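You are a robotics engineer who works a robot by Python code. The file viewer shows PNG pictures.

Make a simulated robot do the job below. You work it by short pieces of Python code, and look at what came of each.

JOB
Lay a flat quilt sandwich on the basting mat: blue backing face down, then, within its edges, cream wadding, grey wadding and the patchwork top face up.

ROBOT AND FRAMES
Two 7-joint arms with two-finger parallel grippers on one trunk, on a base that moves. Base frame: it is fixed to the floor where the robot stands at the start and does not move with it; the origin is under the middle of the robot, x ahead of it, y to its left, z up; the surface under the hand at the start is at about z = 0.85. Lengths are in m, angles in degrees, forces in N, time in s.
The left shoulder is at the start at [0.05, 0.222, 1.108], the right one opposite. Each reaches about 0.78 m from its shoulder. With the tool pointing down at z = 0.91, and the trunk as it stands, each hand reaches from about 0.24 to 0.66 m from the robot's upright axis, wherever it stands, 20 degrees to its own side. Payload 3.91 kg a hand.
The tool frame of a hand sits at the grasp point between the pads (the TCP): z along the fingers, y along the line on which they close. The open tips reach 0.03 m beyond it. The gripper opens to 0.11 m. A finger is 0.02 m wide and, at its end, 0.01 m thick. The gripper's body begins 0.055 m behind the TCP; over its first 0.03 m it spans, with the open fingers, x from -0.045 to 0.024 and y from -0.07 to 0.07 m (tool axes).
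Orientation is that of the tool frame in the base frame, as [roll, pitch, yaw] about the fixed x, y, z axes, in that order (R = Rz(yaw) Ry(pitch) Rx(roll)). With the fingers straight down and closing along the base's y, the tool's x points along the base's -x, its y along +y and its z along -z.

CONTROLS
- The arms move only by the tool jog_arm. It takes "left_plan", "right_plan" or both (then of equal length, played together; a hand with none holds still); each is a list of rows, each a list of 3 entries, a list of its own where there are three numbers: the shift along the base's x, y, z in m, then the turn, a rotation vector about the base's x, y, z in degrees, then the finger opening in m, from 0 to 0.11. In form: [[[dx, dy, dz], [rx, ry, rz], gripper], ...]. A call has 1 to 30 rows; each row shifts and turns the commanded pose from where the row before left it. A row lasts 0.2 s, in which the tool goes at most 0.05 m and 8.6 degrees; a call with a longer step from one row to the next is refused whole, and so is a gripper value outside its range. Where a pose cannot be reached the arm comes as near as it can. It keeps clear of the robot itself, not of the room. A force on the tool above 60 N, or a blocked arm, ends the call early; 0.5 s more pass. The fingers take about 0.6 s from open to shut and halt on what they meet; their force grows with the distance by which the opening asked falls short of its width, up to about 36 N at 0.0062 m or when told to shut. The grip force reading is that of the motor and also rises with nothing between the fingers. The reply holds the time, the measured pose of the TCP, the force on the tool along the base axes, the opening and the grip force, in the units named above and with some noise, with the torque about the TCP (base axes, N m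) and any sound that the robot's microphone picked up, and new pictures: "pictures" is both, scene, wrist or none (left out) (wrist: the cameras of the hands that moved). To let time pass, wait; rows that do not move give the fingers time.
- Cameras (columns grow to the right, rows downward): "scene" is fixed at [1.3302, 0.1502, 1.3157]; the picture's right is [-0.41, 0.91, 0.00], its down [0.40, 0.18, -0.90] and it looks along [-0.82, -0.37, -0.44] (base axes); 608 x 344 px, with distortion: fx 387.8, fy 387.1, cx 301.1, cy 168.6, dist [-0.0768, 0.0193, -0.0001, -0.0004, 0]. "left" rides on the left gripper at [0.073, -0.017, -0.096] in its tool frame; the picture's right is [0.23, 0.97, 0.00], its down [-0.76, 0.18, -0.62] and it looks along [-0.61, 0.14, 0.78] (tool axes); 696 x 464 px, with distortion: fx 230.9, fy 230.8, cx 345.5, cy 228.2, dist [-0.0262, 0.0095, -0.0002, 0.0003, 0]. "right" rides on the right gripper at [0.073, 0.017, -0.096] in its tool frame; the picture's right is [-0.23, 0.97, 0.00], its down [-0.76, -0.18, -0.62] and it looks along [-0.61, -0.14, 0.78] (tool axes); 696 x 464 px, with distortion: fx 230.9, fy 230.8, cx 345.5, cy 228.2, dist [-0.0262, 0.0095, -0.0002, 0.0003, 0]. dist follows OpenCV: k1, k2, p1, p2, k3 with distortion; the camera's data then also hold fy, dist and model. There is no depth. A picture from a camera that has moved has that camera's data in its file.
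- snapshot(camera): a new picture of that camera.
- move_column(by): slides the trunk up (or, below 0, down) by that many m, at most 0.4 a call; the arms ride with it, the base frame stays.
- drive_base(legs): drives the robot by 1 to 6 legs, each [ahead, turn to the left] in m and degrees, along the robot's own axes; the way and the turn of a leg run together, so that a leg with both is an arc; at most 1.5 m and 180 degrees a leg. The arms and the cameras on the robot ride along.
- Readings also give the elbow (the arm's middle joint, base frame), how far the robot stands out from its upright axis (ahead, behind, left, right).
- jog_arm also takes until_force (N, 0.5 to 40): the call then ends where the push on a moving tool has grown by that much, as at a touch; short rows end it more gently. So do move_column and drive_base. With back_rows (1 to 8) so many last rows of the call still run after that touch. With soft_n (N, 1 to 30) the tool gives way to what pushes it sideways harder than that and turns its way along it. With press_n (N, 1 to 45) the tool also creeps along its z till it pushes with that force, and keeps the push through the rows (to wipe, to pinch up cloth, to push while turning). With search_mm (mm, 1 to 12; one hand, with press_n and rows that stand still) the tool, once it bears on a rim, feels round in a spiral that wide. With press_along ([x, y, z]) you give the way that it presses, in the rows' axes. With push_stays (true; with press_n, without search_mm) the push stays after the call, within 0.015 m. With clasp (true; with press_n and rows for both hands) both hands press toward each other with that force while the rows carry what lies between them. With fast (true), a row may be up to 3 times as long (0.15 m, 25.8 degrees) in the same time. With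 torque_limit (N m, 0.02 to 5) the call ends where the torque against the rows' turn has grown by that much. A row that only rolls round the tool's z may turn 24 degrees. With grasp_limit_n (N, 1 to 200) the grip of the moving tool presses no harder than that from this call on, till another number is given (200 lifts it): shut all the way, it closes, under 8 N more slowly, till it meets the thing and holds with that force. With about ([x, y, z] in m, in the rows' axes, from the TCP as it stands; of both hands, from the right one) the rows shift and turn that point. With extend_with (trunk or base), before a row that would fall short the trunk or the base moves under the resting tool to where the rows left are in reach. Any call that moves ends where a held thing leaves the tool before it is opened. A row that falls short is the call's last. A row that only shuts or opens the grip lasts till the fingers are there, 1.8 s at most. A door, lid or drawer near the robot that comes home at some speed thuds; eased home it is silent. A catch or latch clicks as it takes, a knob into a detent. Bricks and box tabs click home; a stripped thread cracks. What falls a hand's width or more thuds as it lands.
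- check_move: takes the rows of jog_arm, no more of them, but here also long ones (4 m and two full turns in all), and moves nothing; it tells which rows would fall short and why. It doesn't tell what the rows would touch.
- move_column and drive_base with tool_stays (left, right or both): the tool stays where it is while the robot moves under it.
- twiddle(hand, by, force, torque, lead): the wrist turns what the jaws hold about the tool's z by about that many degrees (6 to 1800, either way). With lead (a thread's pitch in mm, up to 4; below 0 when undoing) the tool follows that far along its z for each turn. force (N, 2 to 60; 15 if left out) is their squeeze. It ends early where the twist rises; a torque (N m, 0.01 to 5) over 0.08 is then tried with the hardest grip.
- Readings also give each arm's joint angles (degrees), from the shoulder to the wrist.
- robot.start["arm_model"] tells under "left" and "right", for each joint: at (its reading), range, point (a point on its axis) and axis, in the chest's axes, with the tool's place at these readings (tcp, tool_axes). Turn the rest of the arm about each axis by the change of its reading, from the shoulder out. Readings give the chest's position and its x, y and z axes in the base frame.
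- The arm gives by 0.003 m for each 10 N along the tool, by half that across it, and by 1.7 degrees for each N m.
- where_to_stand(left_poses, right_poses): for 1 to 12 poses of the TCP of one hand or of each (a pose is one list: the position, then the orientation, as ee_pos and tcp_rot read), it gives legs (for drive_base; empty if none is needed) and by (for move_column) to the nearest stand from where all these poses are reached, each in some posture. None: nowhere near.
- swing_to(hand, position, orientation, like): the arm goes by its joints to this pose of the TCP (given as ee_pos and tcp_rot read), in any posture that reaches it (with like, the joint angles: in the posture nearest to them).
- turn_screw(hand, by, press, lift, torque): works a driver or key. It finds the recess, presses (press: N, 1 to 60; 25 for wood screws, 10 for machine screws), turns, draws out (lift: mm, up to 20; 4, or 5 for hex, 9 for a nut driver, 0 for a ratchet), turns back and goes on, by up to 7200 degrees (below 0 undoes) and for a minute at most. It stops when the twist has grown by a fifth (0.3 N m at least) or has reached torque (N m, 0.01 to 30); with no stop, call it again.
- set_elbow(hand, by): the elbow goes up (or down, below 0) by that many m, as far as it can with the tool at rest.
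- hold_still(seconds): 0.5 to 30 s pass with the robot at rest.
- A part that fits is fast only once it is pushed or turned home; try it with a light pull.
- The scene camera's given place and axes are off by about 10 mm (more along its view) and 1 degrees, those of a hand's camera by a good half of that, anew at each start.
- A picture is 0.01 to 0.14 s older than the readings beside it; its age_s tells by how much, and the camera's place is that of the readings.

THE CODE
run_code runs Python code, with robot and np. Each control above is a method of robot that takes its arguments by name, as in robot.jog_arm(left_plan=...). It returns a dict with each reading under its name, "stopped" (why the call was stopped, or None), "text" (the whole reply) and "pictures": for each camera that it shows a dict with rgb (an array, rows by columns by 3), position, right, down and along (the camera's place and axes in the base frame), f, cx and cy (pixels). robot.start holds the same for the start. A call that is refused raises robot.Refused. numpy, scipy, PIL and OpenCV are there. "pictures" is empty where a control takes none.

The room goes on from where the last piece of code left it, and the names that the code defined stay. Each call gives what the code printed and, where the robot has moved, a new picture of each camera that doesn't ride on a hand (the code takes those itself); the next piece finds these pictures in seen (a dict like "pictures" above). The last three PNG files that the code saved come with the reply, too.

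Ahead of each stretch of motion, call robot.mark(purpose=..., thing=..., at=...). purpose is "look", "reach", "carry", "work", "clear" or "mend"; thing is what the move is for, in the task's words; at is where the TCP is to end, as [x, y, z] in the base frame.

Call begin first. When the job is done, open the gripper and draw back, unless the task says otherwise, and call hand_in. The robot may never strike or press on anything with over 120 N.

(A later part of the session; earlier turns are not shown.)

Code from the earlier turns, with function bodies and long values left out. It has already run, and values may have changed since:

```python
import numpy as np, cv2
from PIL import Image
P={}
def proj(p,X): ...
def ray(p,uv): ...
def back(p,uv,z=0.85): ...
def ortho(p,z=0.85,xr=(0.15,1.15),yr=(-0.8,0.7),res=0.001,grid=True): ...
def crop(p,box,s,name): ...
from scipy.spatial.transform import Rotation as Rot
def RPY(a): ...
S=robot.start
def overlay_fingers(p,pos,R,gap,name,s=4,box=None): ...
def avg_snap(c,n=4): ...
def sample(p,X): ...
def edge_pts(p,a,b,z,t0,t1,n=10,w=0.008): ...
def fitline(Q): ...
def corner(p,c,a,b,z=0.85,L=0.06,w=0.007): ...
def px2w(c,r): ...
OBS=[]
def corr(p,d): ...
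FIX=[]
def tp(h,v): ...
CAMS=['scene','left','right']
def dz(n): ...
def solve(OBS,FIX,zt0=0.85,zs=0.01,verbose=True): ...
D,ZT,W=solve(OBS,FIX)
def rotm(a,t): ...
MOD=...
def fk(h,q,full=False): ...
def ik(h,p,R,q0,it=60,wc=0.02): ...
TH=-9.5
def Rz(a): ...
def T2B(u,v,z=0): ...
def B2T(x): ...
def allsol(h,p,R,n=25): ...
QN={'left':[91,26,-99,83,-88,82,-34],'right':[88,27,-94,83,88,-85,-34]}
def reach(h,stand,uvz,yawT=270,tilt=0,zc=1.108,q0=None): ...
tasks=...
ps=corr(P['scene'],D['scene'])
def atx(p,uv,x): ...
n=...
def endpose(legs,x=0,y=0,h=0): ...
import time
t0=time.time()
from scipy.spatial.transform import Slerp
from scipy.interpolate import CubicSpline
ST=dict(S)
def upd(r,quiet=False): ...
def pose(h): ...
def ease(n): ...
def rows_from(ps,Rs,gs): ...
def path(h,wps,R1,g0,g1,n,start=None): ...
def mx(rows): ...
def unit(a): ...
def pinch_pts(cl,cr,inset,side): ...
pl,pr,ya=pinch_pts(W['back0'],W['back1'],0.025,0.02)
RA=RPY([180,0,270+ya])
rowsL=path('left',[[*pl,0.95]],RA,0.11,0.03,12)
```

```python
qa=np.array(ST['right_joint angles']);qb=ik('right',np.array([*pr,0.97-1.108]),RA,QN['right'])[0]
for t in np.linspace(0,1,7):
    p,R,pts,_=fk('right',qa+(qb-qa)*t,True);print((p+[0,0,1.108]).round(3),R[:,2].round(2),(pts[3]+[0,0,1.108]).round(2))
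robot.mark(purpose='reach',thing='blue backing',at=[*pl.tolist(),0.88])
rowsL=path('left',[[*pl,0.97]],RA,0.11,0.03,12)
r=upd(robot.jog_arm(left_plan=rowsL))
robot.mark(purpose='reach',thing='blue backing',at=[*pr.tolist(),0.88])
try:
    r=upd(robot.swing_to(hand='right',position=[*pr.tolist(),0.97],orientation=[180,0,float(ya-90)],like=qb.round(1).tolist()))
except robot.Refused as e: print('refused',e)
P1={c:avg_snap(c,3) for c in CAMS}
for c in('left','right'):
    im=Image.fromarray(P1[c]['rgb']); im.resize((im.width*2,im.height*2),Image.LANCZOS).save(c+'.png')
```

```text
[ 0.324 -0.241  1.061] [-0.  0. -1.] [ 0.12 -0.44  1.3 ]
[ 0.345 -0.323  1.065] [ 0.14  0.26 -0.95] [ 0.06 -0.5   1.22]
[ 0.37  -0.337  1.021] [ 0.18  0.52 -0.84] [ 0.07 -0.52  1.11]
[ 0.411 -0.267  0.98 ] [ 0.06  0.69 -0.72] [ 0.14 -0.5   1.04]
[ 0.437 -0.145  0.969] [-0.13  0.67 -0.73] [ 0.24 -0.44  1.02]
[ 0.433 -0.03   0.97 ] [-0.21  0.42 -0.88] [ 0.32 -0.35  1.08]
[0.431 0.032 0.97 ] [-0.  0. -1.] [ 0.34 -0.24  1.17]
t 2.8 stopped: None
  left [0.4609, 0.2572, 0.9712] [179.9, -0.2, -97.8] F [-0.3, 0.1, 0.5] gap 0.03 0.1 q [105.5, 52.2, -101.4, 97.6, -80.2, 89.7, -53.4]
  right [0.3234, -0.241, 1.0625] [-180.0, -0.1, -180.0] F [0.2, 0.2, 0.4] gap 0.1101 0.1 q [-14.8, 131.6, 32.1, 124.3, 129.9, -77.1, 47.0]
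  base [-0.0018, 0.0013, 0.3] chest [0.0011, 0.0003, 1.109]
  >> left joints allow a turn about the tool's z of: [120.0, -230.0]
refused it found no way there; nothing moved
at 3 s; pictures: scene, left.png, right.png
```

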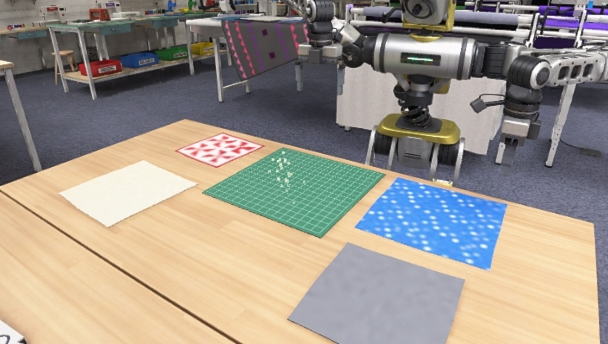

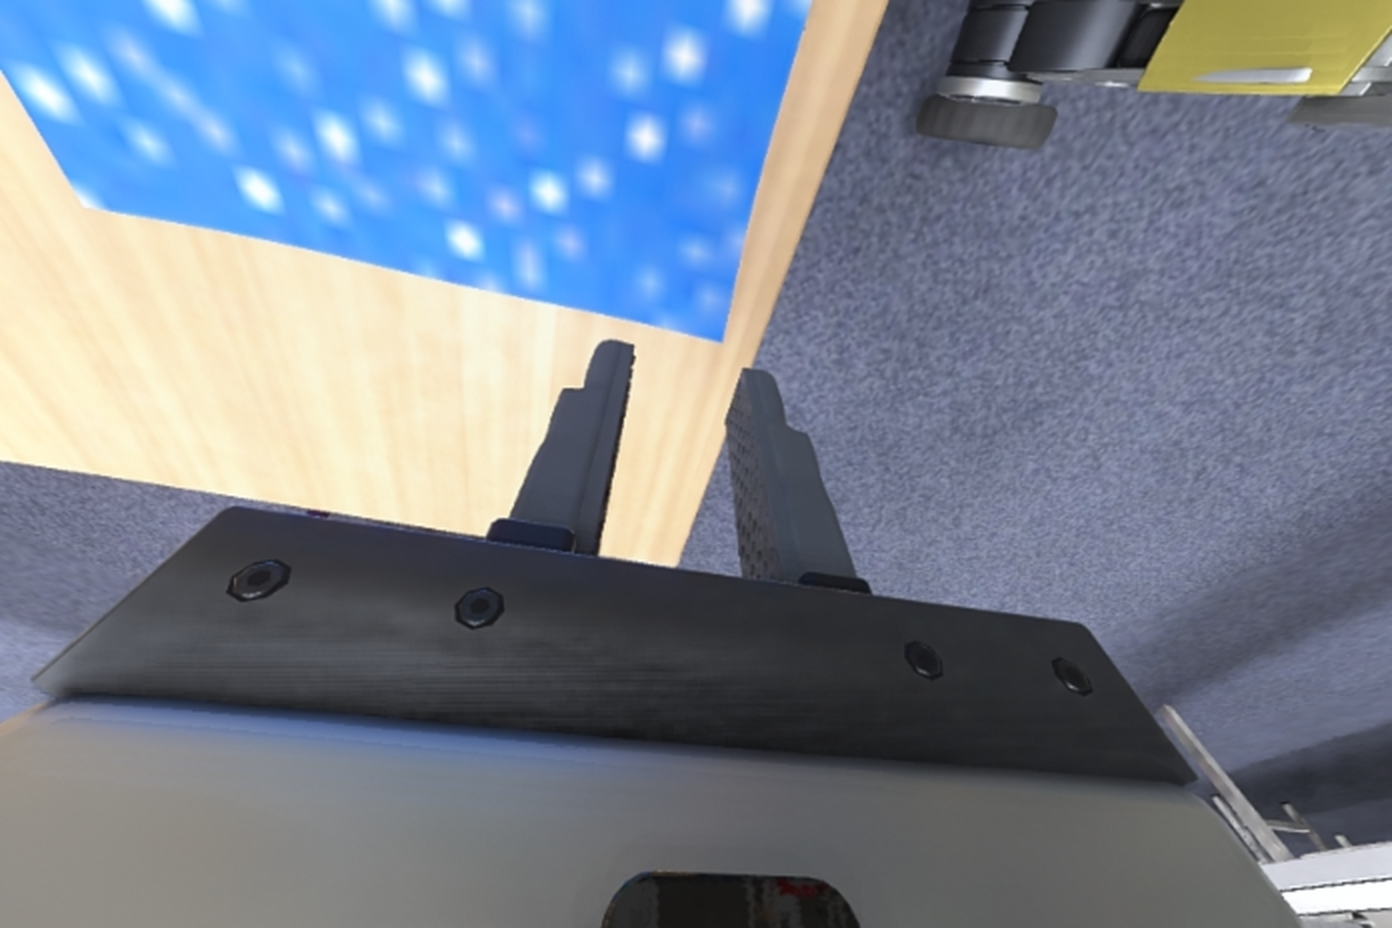

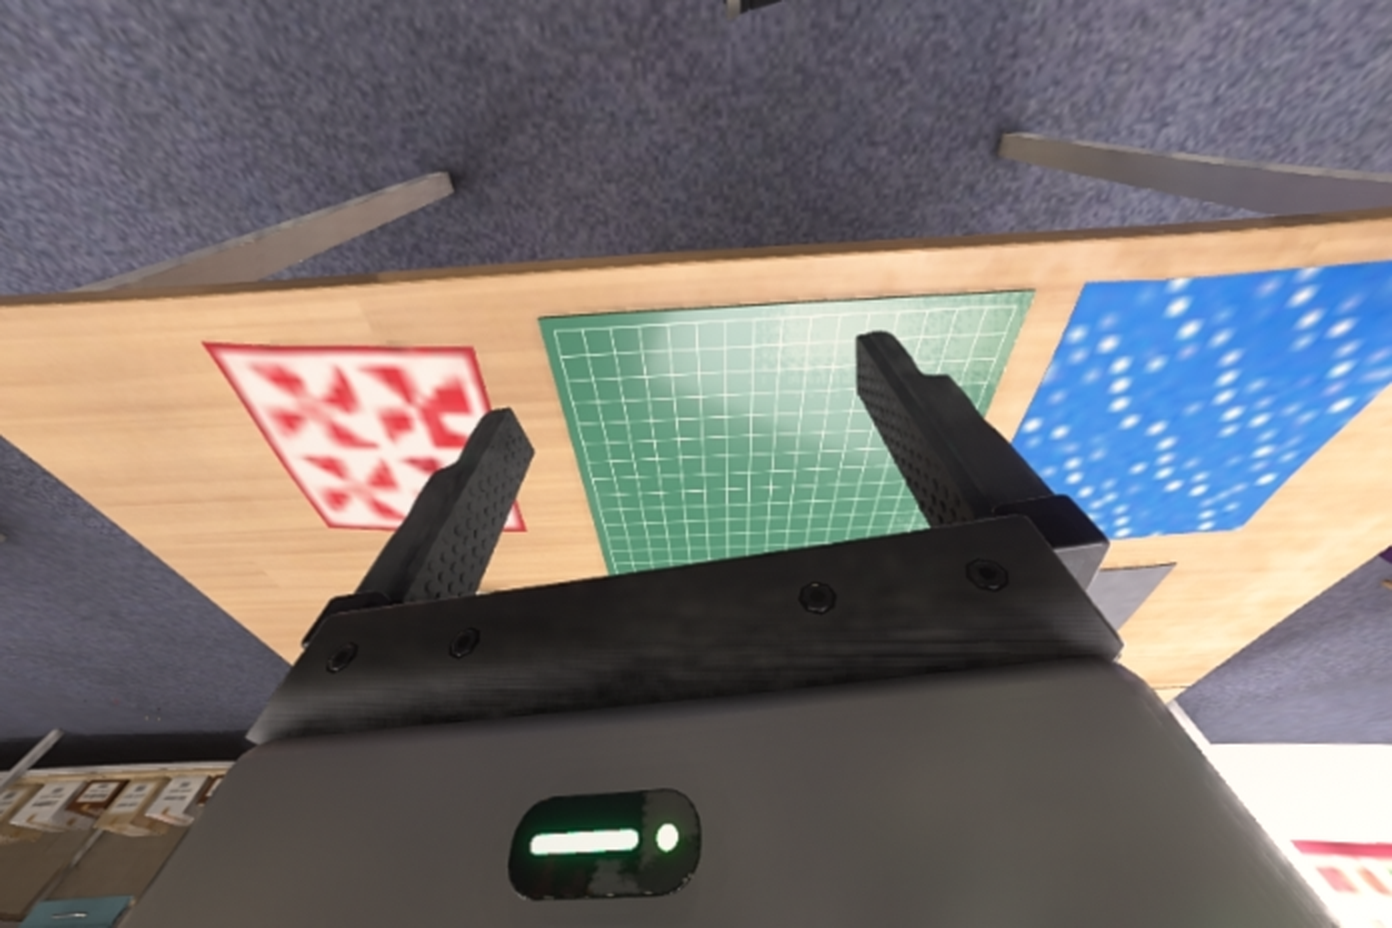

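```python
crop(P1['scene'],(440,20,608,190),7,'a.png')
ps=corr(P1['scene'],D['scene'])
print(atx(ps,(470,104),0.445),atx(ps,(484,106),0.445),atx(ps,(495,96),0.45))
for tgt in([*pr,0.97],[0.40,-0.08,1.0],[0.38,-0.15,1.02]):
    rows=path('right',[tgt],RA,0.11,0.03,14)
    print(tgt,robot.check_move(right_plan=rows)['text'])
```

```text
[0.445 0.158 1.077] [0.445 0.187 1.076] [0.45  0.204 1.102]
[np.float64(0.4306442132075572), np.float64(0.03209745780690717), 0.97] right hand would fall short: row 8, 9, 10, 11, 12, 13, 14 (row 8: joint 1, 2 at its end (1 is at the shoulder); short by 0.015 m and 4.0 degrees; another posture of the arm reaches the last pose; with extend_with the robot looks for a place from which the rows are in reach)
[0.4, -0.08, 1.0] right hand would fall short: row 12, 13, 14 (row 12: joint 1, 2 at its end (1 is at the shoulder); short by 0.005 m and 2.0 degrees; another posture of the arm reaches the last pose; with extend_with the robot looks for a place from which the rows are in reach)
[0.38, -0.15, 1.02] every row is in reach
at 3 s; pictures: scene, a.png
```

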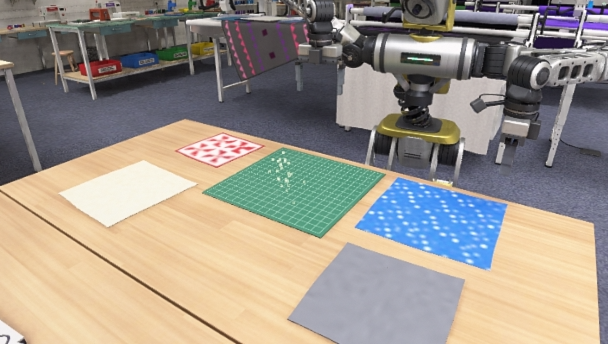

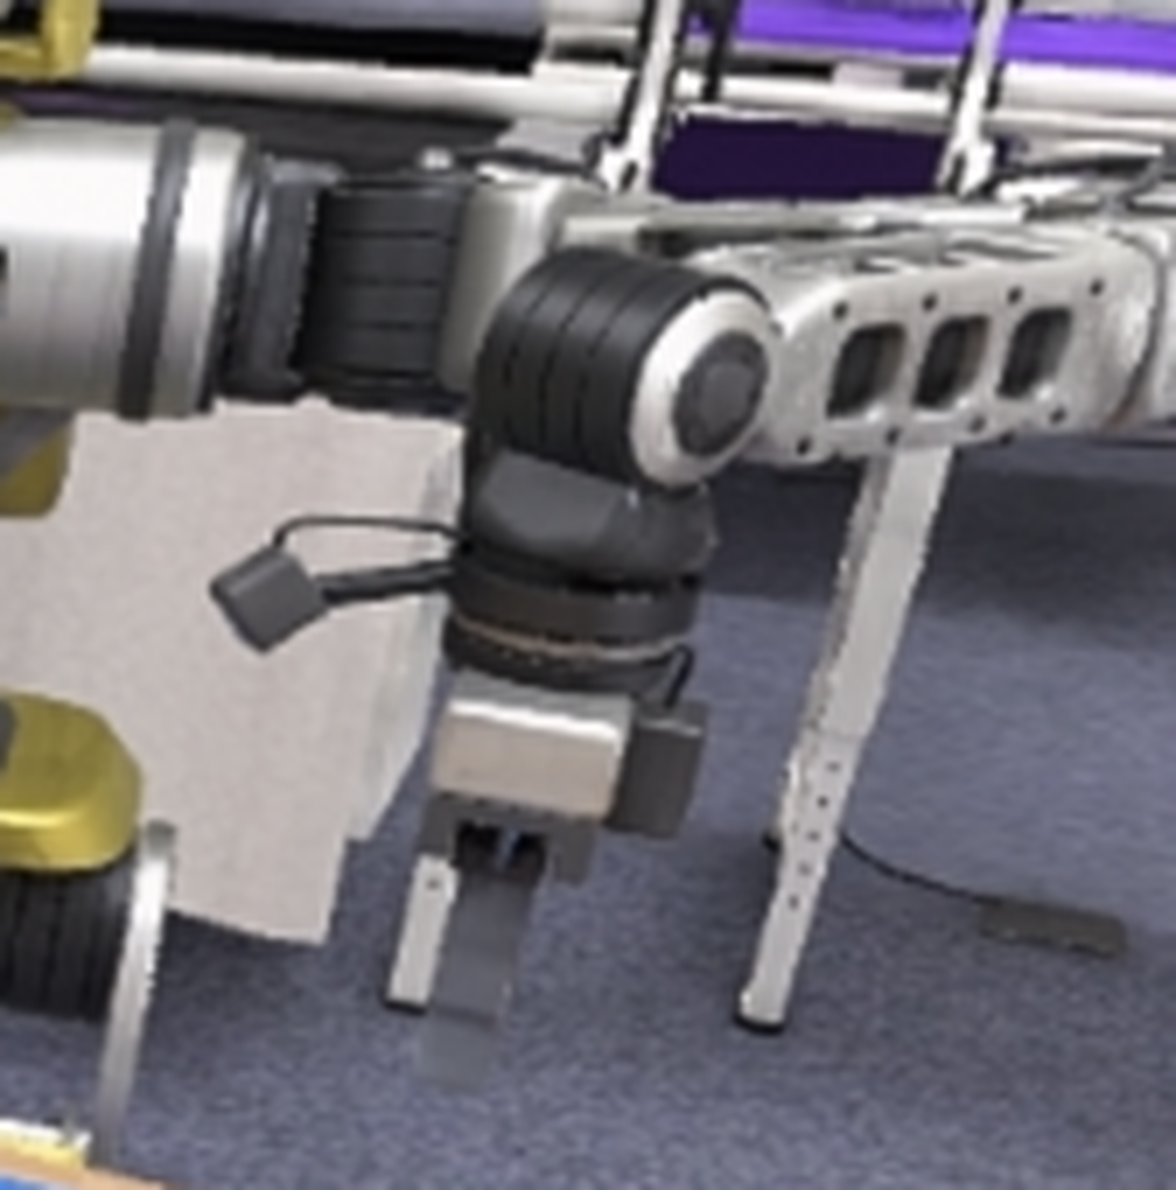

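```python
robot.mark(purpose='reach',thing='blue backing',at=[*pr.tolist(),0.88])
for tgt in([*pr,1.0],[0.42,-0.01,1.02],[0.41,-0.06,1.03],[0.40,-0.12,1.04],[0.39,-0.17,1.05]):
    qb=ik('right',np.array(tgt)-[0,0,1.108],RA,QN['right'])[0]
    try:
        r=upd(robot.swing_to(hand='right',position=[float(t) for t in tgt],orientation=[180,0,float(ya-90)],like=qb.round(1).tolist()));print(tgt);break
    except robot.Refused as e: print(tgt,qb.round(),'refused',e)
```

```text
[np.float64(0.4306442132075572), np.float64(0.03209745780690717), 1.0] [105.   7. -94.  83. 105. -90.  -7.] refused it found no way there; nothing moved
[0.42, -0.01, 1.02] [109.  16. -94.  91. 108. -91.  -7.] refused it found no way there; nothing moved
[0.41, -0.06, 1.03] [111.  25. -95.  99. 110. -91.  -9.] refused it found no way there; nothing moved
t 7.4 stopped: None
  left [0.4613, 0.2571, 0.9704] [179.9, -0.2, -98.0] F [-0.3, -0.1, 0.4] gap 0.03 0.1 q [107.0, 52.1, -103.0, 97.6, -79.5, 89.2, -53.8]
  right [0.4003, -0.1204, 1.0408] [179.8, 0.0, -98.1] F [-0.6, 0.2, -0.3] gap 0.1101 0.0 q [110.4, 36.4, -91.5, 105.8, 108.9, -95.8, -12.0]
  base [-0.0018, 0.0013, 0.3] chest [-0.0006, -0.0001, 1.1075]
[0.4, -0.12, 1.04]
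at 7 s; pictures: scene
```

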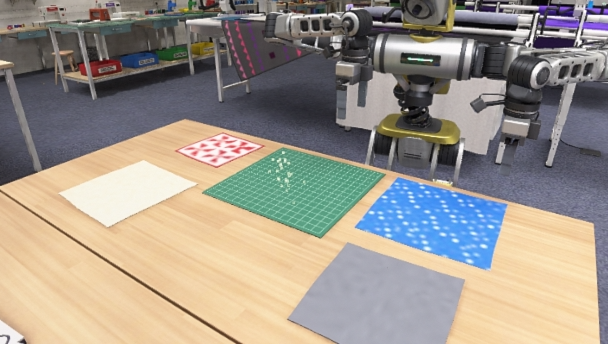

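```python
P1={c:avg_snap(c,4) for c in CAMS}
def add_obs(p,items,L=0.04,w=0.005):
    q=corr(p,D[p['cam']])
    for o,i in items:
        z=ZT+dz(o)
        k=corner(q,W[f'{o}{i}'],W[f'{o}{(i+1)%4}'],W[f'{o}{(i-1)%4}'],z=z,L=L,w=w)
        print(p['cam'],o,i,((k-W[f'{o}{i}'])*1000).round(1))
        OBS.append((p,f'{o}{i}',proj(q,[*k,z])))
add_obs(P1['left'],[('back',0),('back',3)])
for c in('left','right'):
    Image.fromarray(ortho(corr(P1[c],D[c]),ZT,(0.25,0.95),(-0.45,0.45),0.0008)).save(c+'.png')
im=Image.fromarray(P1['right']['rgb']); im.resize((im.width*2,im.height*2),Image.LANCZOS).save('a.png')
```

```text
left back 0 [2.3 3.7]
left back 3 [1.5 4.1]
at 7 s; pictures: left.png, right.png, a.png
```

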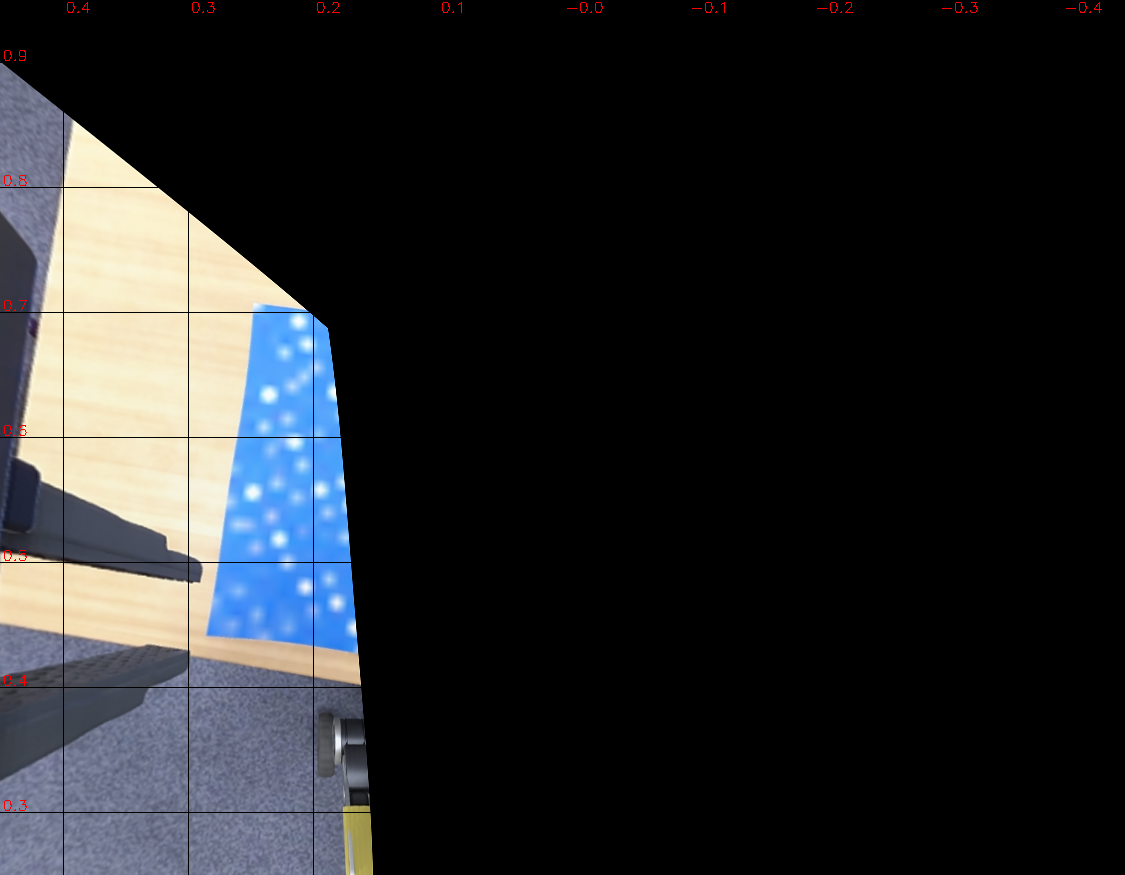

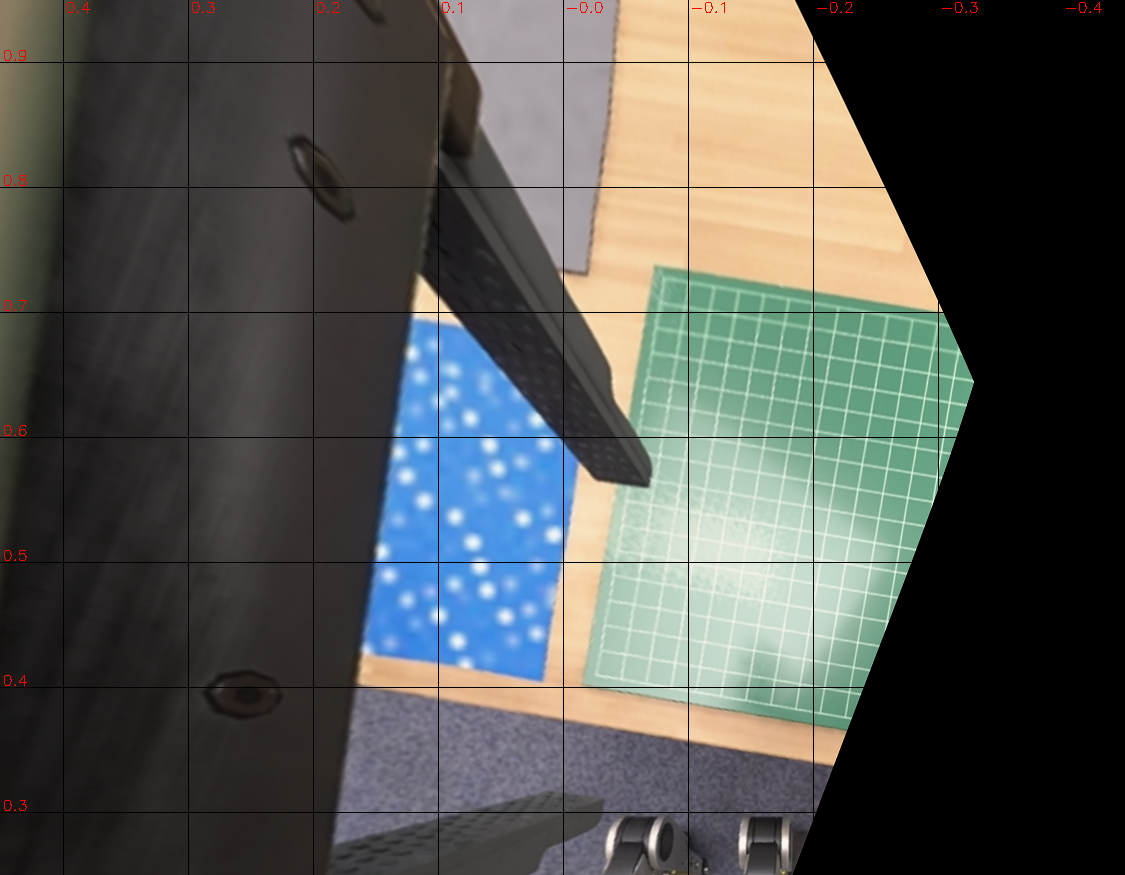

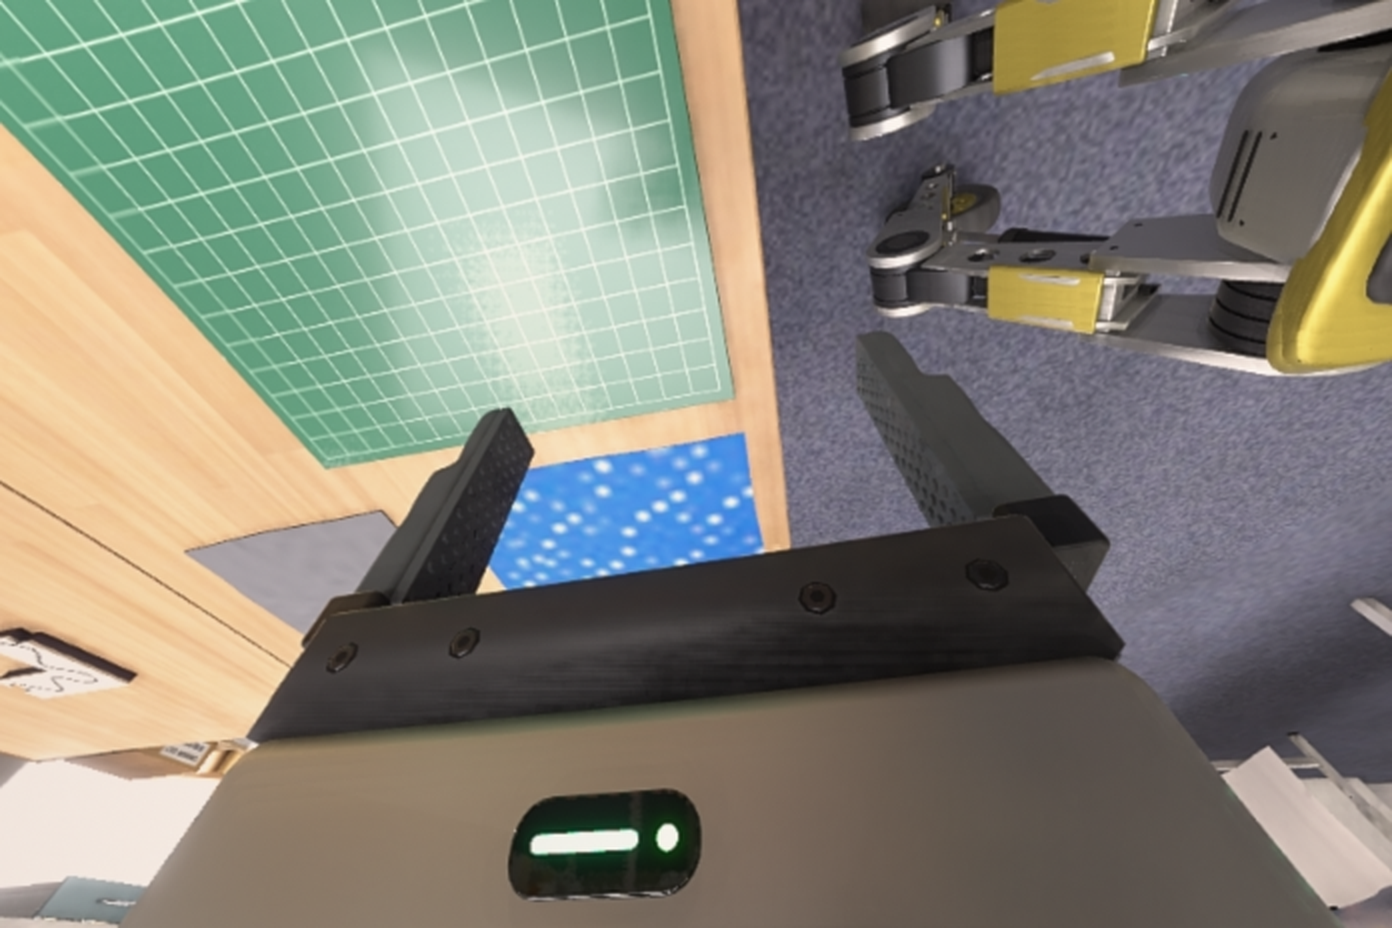

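```python
add_obs(P1['right'],[('back',1),('mat',0),('mat',3),('grey',2)])
D,ZT,W=solve(OBS,FIX)
pl,pr,ya=pinch_pts(W['back0'],W['back1'],0.025,0.02);print(pl,pr,ya)
RA=RPY([180,0,270+ya])
n=9
rowsL=path('left',[[*pl,0.892]],RA,0.03,0.03,n)
rowsR=path('right',[[0.425,0.005,0.95],[*pr,0.892]],RA,0.11,0.03,n);print(mx(rowsL),mx(rowsR))
print(robot.check_move(left_plan=rowsL,right_plan=rowsR)['text'])
```

```text
right back 1 [ 1.3 -0.4]
right mat 0 [ 1.9 -0.2]
right mat 3 [ 1.9 -1.7]
Traceback (most recent call last):
  File "code16", line 2, in <module>
    add_obs(P1['right'],[('back',1),('mat',0),('mat',3),('grey',2)])
    ~~~~~~~^^^^^^^^^^^^^^^^^^^^^^^^^^^^^^^^^^^^^^^^^^^^^^^^^^^^^^^^^
  File "code15", line 7, in add_obs
    k=corner(q,W[f'{o}{i}'],W[f'{o}{(i+1)%4}'],W[f'{o}{(i-1)%4}'],z=z,L=L,w=w)
                            ~^^^^^^^^^^^^^^^^^
KeyError: 'grey3'
at 7 s; pictures: none, as the robot has not moved
```

```python
D,ZT,W=solve(OBS,FIX)
W['grey3']=W['grey0']+W['grey2']-W['grey1']
pl,pr,ya=pinch_pts(W['back0'],W['back1'],0.025,0.02);print(pl,pr,ya)
RA=RPY([180,0,270+ya])
n=9
rowsL=path('left',[[*pl,0.892]],RA,0.03,0.03,n)
rowsR=path('right',[[0.425,0.005,0.95],[*pr,0.892]],RA,0.11,0.03,n);print(mx(rowsL),mx(rowsR))
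print(robot.check_move(left_plan=rowsL,right_plan=rowsR)['text'])
```

```text
scene [-1.9 -0.9 -3.1] [0.03 0.62 0.35]
left [1.8 0.6 9.2] [-0.35 -0.01  0.55]
right [ 1.4 -2.  -4.2] [-0.27  0.5  -0.03]
zt 0.8472 res [-0.6  0.6 -0.4 -0.   0.4 -0.1 -0.4 -0.1  0.2  1.2 -0.1  0.4  0.1  0.
  1.   0.5  1.9  0.1  0.3  0.8 -0.1  0.1 -0.3 -0.3  0.3  0.3  0.  -0.
  0.  -0.  -0.  -0.   0.1 -0.3  0.1 -0.1 -0.  -0.   0.1  0.2 -0.2  0.4
  0.1 -0.   1.   0.7  0.2 -0.2 -0.1  0.   1.5 -0.4 -0.2  0.2 -0.1  0.4
 -0.1  0.2  0.3  0.5  0.1 -0.1 -0.1  0.5 -0.  -0.2 -0.5  0.6 -0.1  0.1
  0.  -0.1  0.2 -0.2  0.4 -0.8 -0.1 -0.7  0.4 -0.1  0.8 -0.4  0.1  0.2
  0.8 -2.8 -0.6 -1.2 -0.6 -0.1 -1.5  0.2  0.4 -0.1  1.1  0.7 -1.6 -0.5
 -1.9  1.  -0.3 -0.6  0.   0.8  0.  -0.2 -0.5 -0.5]
[0.46306412 0.26145415] [0.43132878 0.03319003] -7.915041821263753
(np.float64(0.0109), np.float64(0.03)) (np.float64(0.0319), np.float64(0.04))
every row is in reach
at 7 s; pictures: scene
```

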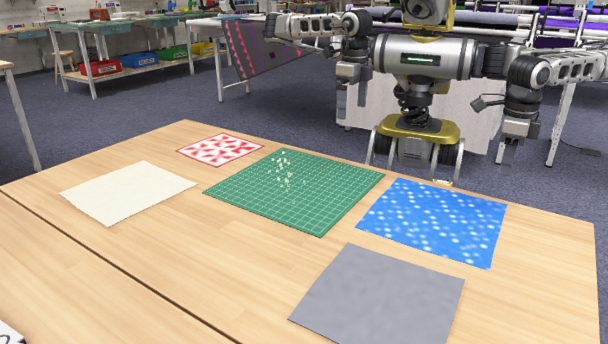

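```python
robot.mark(purpose='reach',thing='blue backing',at=[*pl.tolist(),0.88])
r=upd(robot.jog_arm(left_plan=rowsL,right_plan=rowsR))
def hands(name='h.png',box=(170,60,530,300),s=3,n=2):
    global PH
    PH={c:avg_snap(c,n) for c in('left','right')}
    ims=[cv2.resize(PH[c]['rgb'][box[1]:box[3],box[0]:box[2]],None,fx=s,fy=s,interpolation=cv2.INTER_CUBIC) for c in('left','right')]
    Image.fromarray(np.vstack(ims)).save(name)
def scn(name='s.png',box=(160,60,560,290),s=4,n=3):
    global PS
    PS=avg_snap('scene',n); crop(PS,box,s,name)
hands()
for c,k in(('left','back0'),('right','back1')):
    q=corr(PH[c],D[c]);i=int(k[-1])
    print(c,corner(q,W[k],W[f'back{(i+1)%4}'],W[f'back{(i-1)%4}'],z=ZT+.001,L=0.02,w=0.005)-W[k])
```

```text
t 9.7 stopped: None
  left [0.4626, 0.2625, 0.8925] [-179.8, 0.1, -98.0] F [-0.3, -0.2, 0.3] gap 0.03 0.1 q [99.8, 52.4, -107.7, 98.2, -85.7, 79.2, -53.5]
  right [0.4308, 0.0324, 0.8904] [-179.9, -0.1, -97.8] F [0.2, 0.3, 0.3] gap 0.0303 0.0 q [94.9, 7.0, -101.0, 84.9, 95.7, -80.2, -5.2]
  base [-0.0018, 0.0013, 0.3] chest [0.0005, -0.0001, 1.1059]
  >> left joints allow a turn about the tool's z of: [110.0, -220.0]
  >> right joints allow a turn about the tool's z of: [180.0, -160.0]
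left [ 0.02247997 -0.00438417]
right [ 0.00550259 -0.00176704]
at 10 s; pictures: scene, h.png
```

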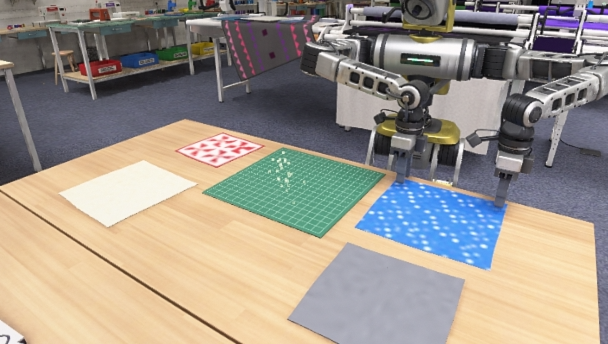

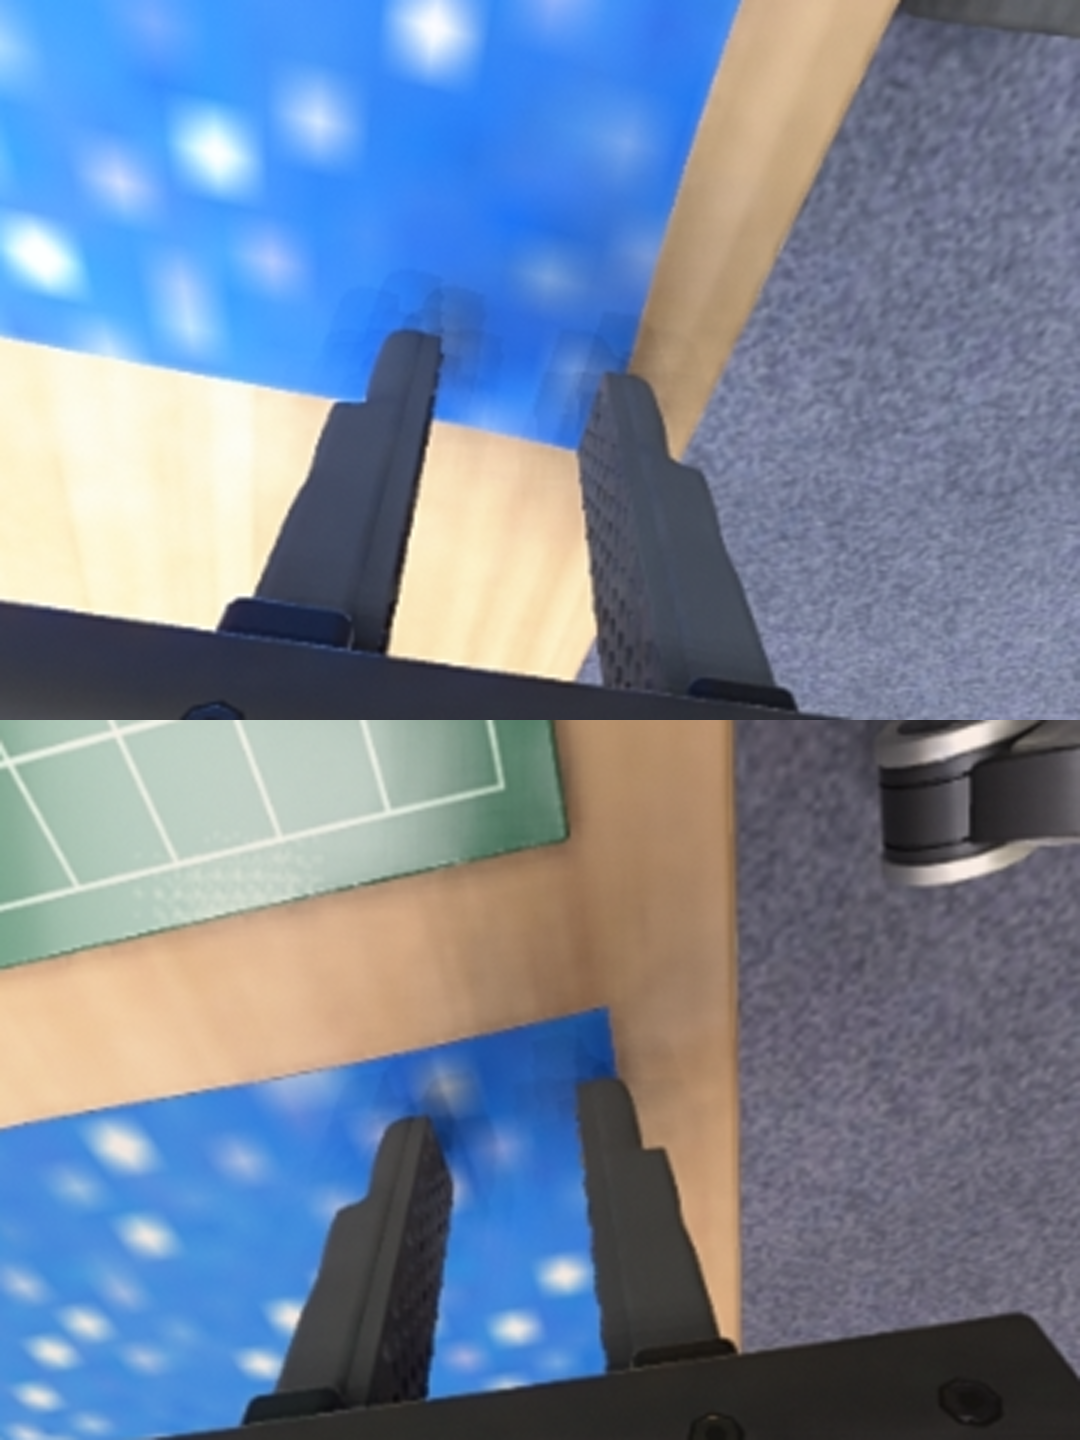

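```python
robot.mark(purpose='work',thing='blue backing',at=[*pl.tolist(),0.878])
Z=[0,0,0]
def pinch_rows(dz,g,nwait=6):
    return [[[0,0,dz],Z,g]]+[[Z,Z,g]]*nwait+[[Z,Z,0.0]]*3
r=upd(robot.jog_arm(left_plan=pinch_rows(-0.008,0.03),right_plan=pinch_rows(-0.006,0.03),press_n=4))
hands()
scn()
```

```text
t 16.6 stopped: None
  left [0.4613, 0.263, 0.8809] [-179.6, 0.1, -98.1] F [-0.8, -0.4, 3.6] gap 0.0016 1.2 q [98.3, 52.3, -107.9, 98.1, -86.8, 77.9, -53.3]
  right [0.4303, 0.0343, 0.8822] [-179.7, 0.2, -97.9] F [0.5, 0.6, 3.9] gap 0.002 4.9 q [93.8, 7.0, -101.4, 84.9, 94.5, -79.2, -5.0]
  base [-0.0018, 0.0013, 0.3] chest [-0.0, -0.0001, 1.1059]
  >> left joints allow a turn about the tool's z of: [110.0, -220.0]
  >> right joints allow a turn about the tool's z of: [180.0, -160.0]
at 17 s; pictures: scene, h.png, s.png
```

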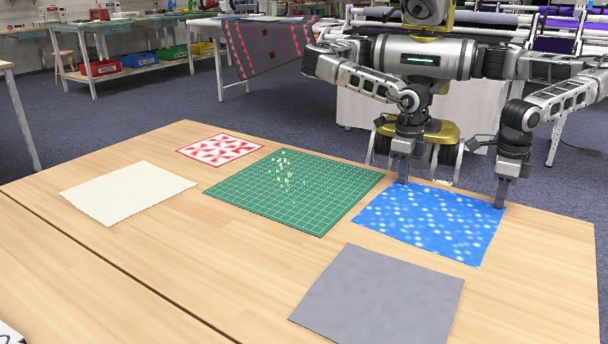

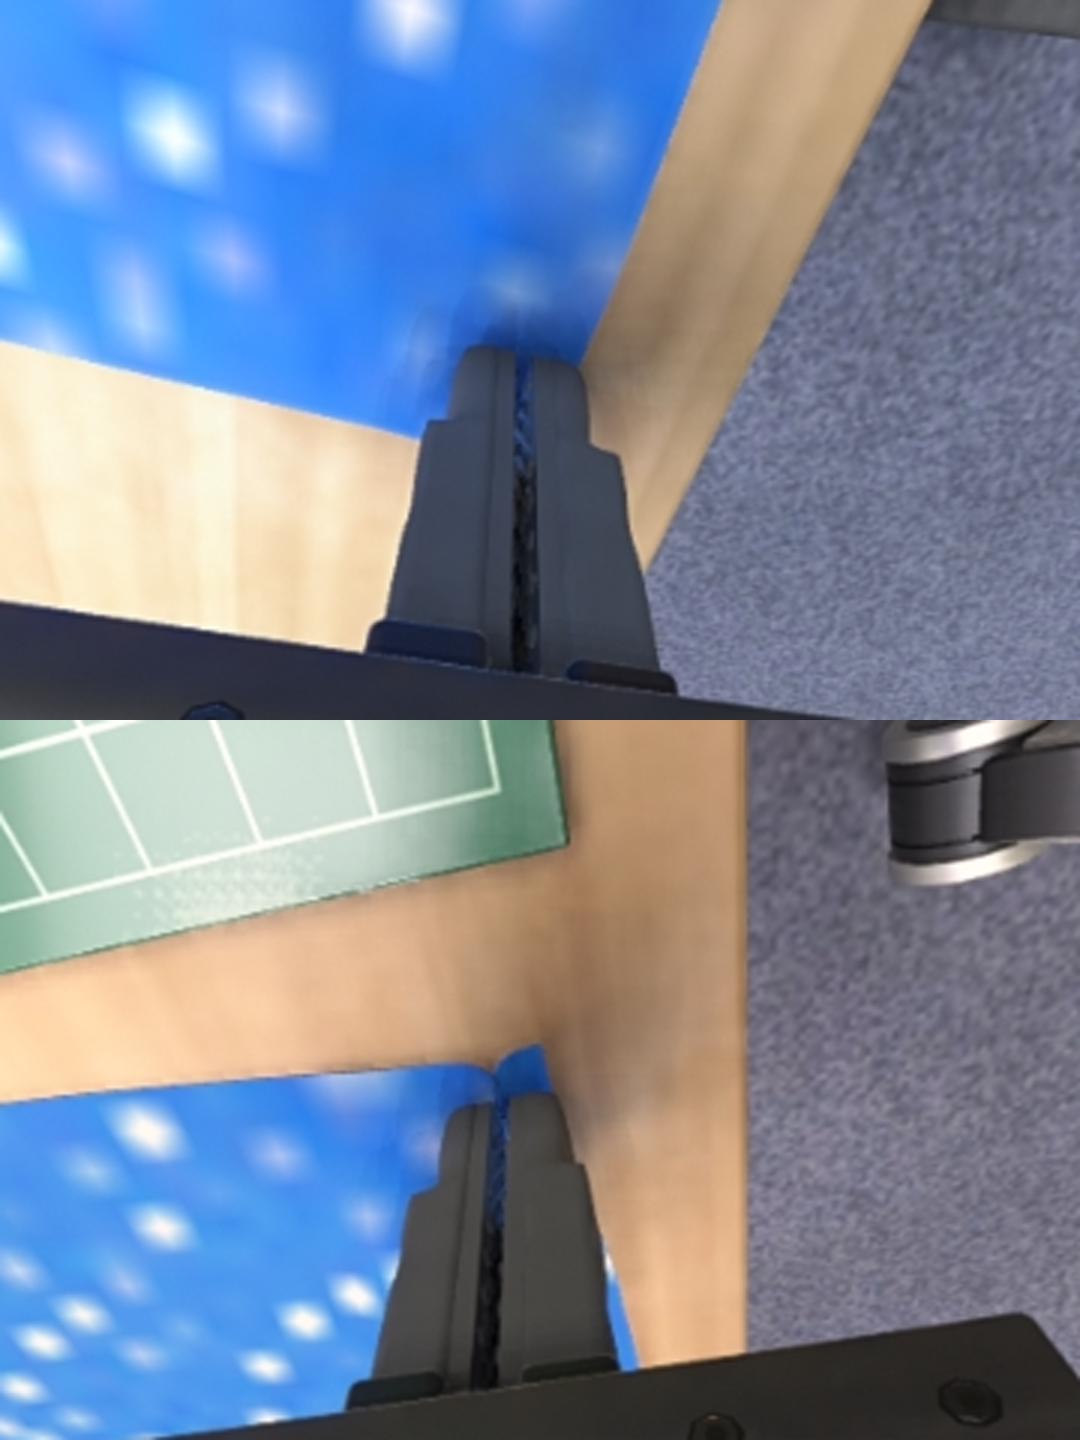

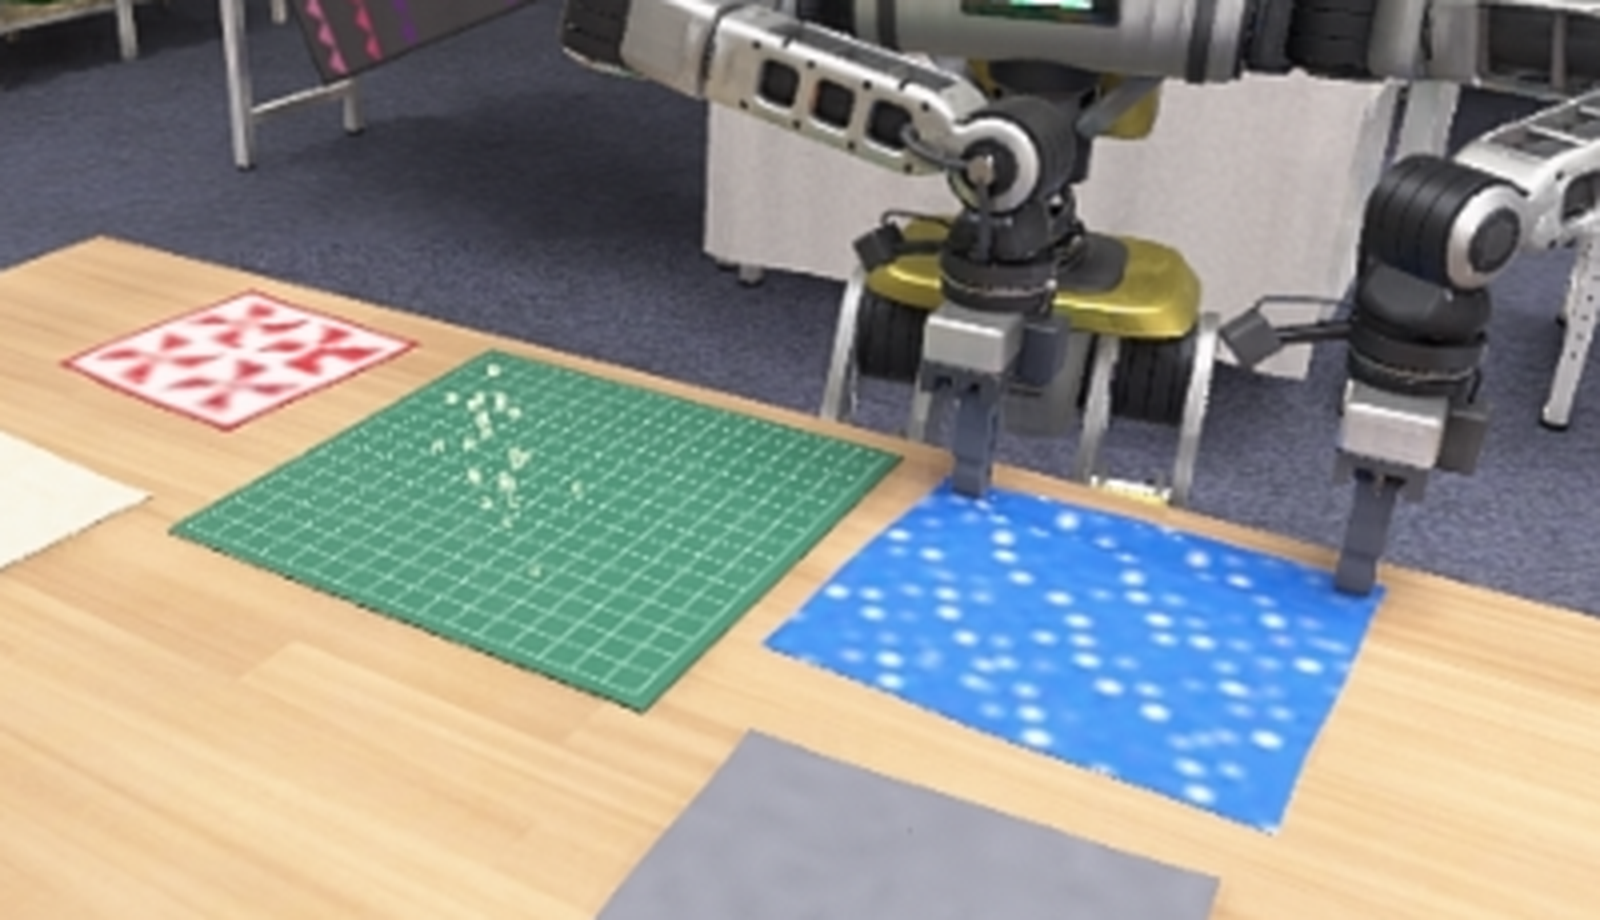

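```python
robot.mark(purpose='carry',thing='blue backing',at=T2B(0.094,0.114,0.885).tolist())
uB=np.array([np.cos(np.radians(ya)),np.sin(np.radians(ya)),0])
def both(dlist,n,g=0.0,rot=None):
    out={}
    for h in('left','right'):
        p,R=pose(h); out[h+'_plan']=path(h,[p+np.array(d) for d in dlist],None if rot is None else rot@R,g,g,n)
    return out
pl_=both([0.015*uB+[0,0,0.09]],6)
r=upd(robot.jog_arm(**pl_))
hands(box=(100,0,600,320),s=2)
scn()
```

```text
t 18.3 stopped: None
  left [0.4758, 0.2608, 0.9696] [-179.8, 0.2, -98.0] F [0.7, 0.4, 0.7] gap 0.0 28.2 q [105.9, 50.2, -102.4, 93.4, -80.1, 89.2, -55.9]
  right [0.4449, 0.0299, 0.969] [-179.7, 0.1, -97.9] F [-0.6, -0.1, -0.3] gap 0.002 4.9 q [101.6, 7.1, -95.4, 80.9, 101.7, -87.9, -9.1]
  base [-0.0018, 0.0013, 0.3] chest [0.0005, -0.0, 1.1062]
  >> left joints allow a turn about the tool's z of: [110.0, -230.0]
  >> right joints allow a turn about the tool's z of: [210.0, -160.0]
at 18 s; pictures: scene, h.png, s.png
```

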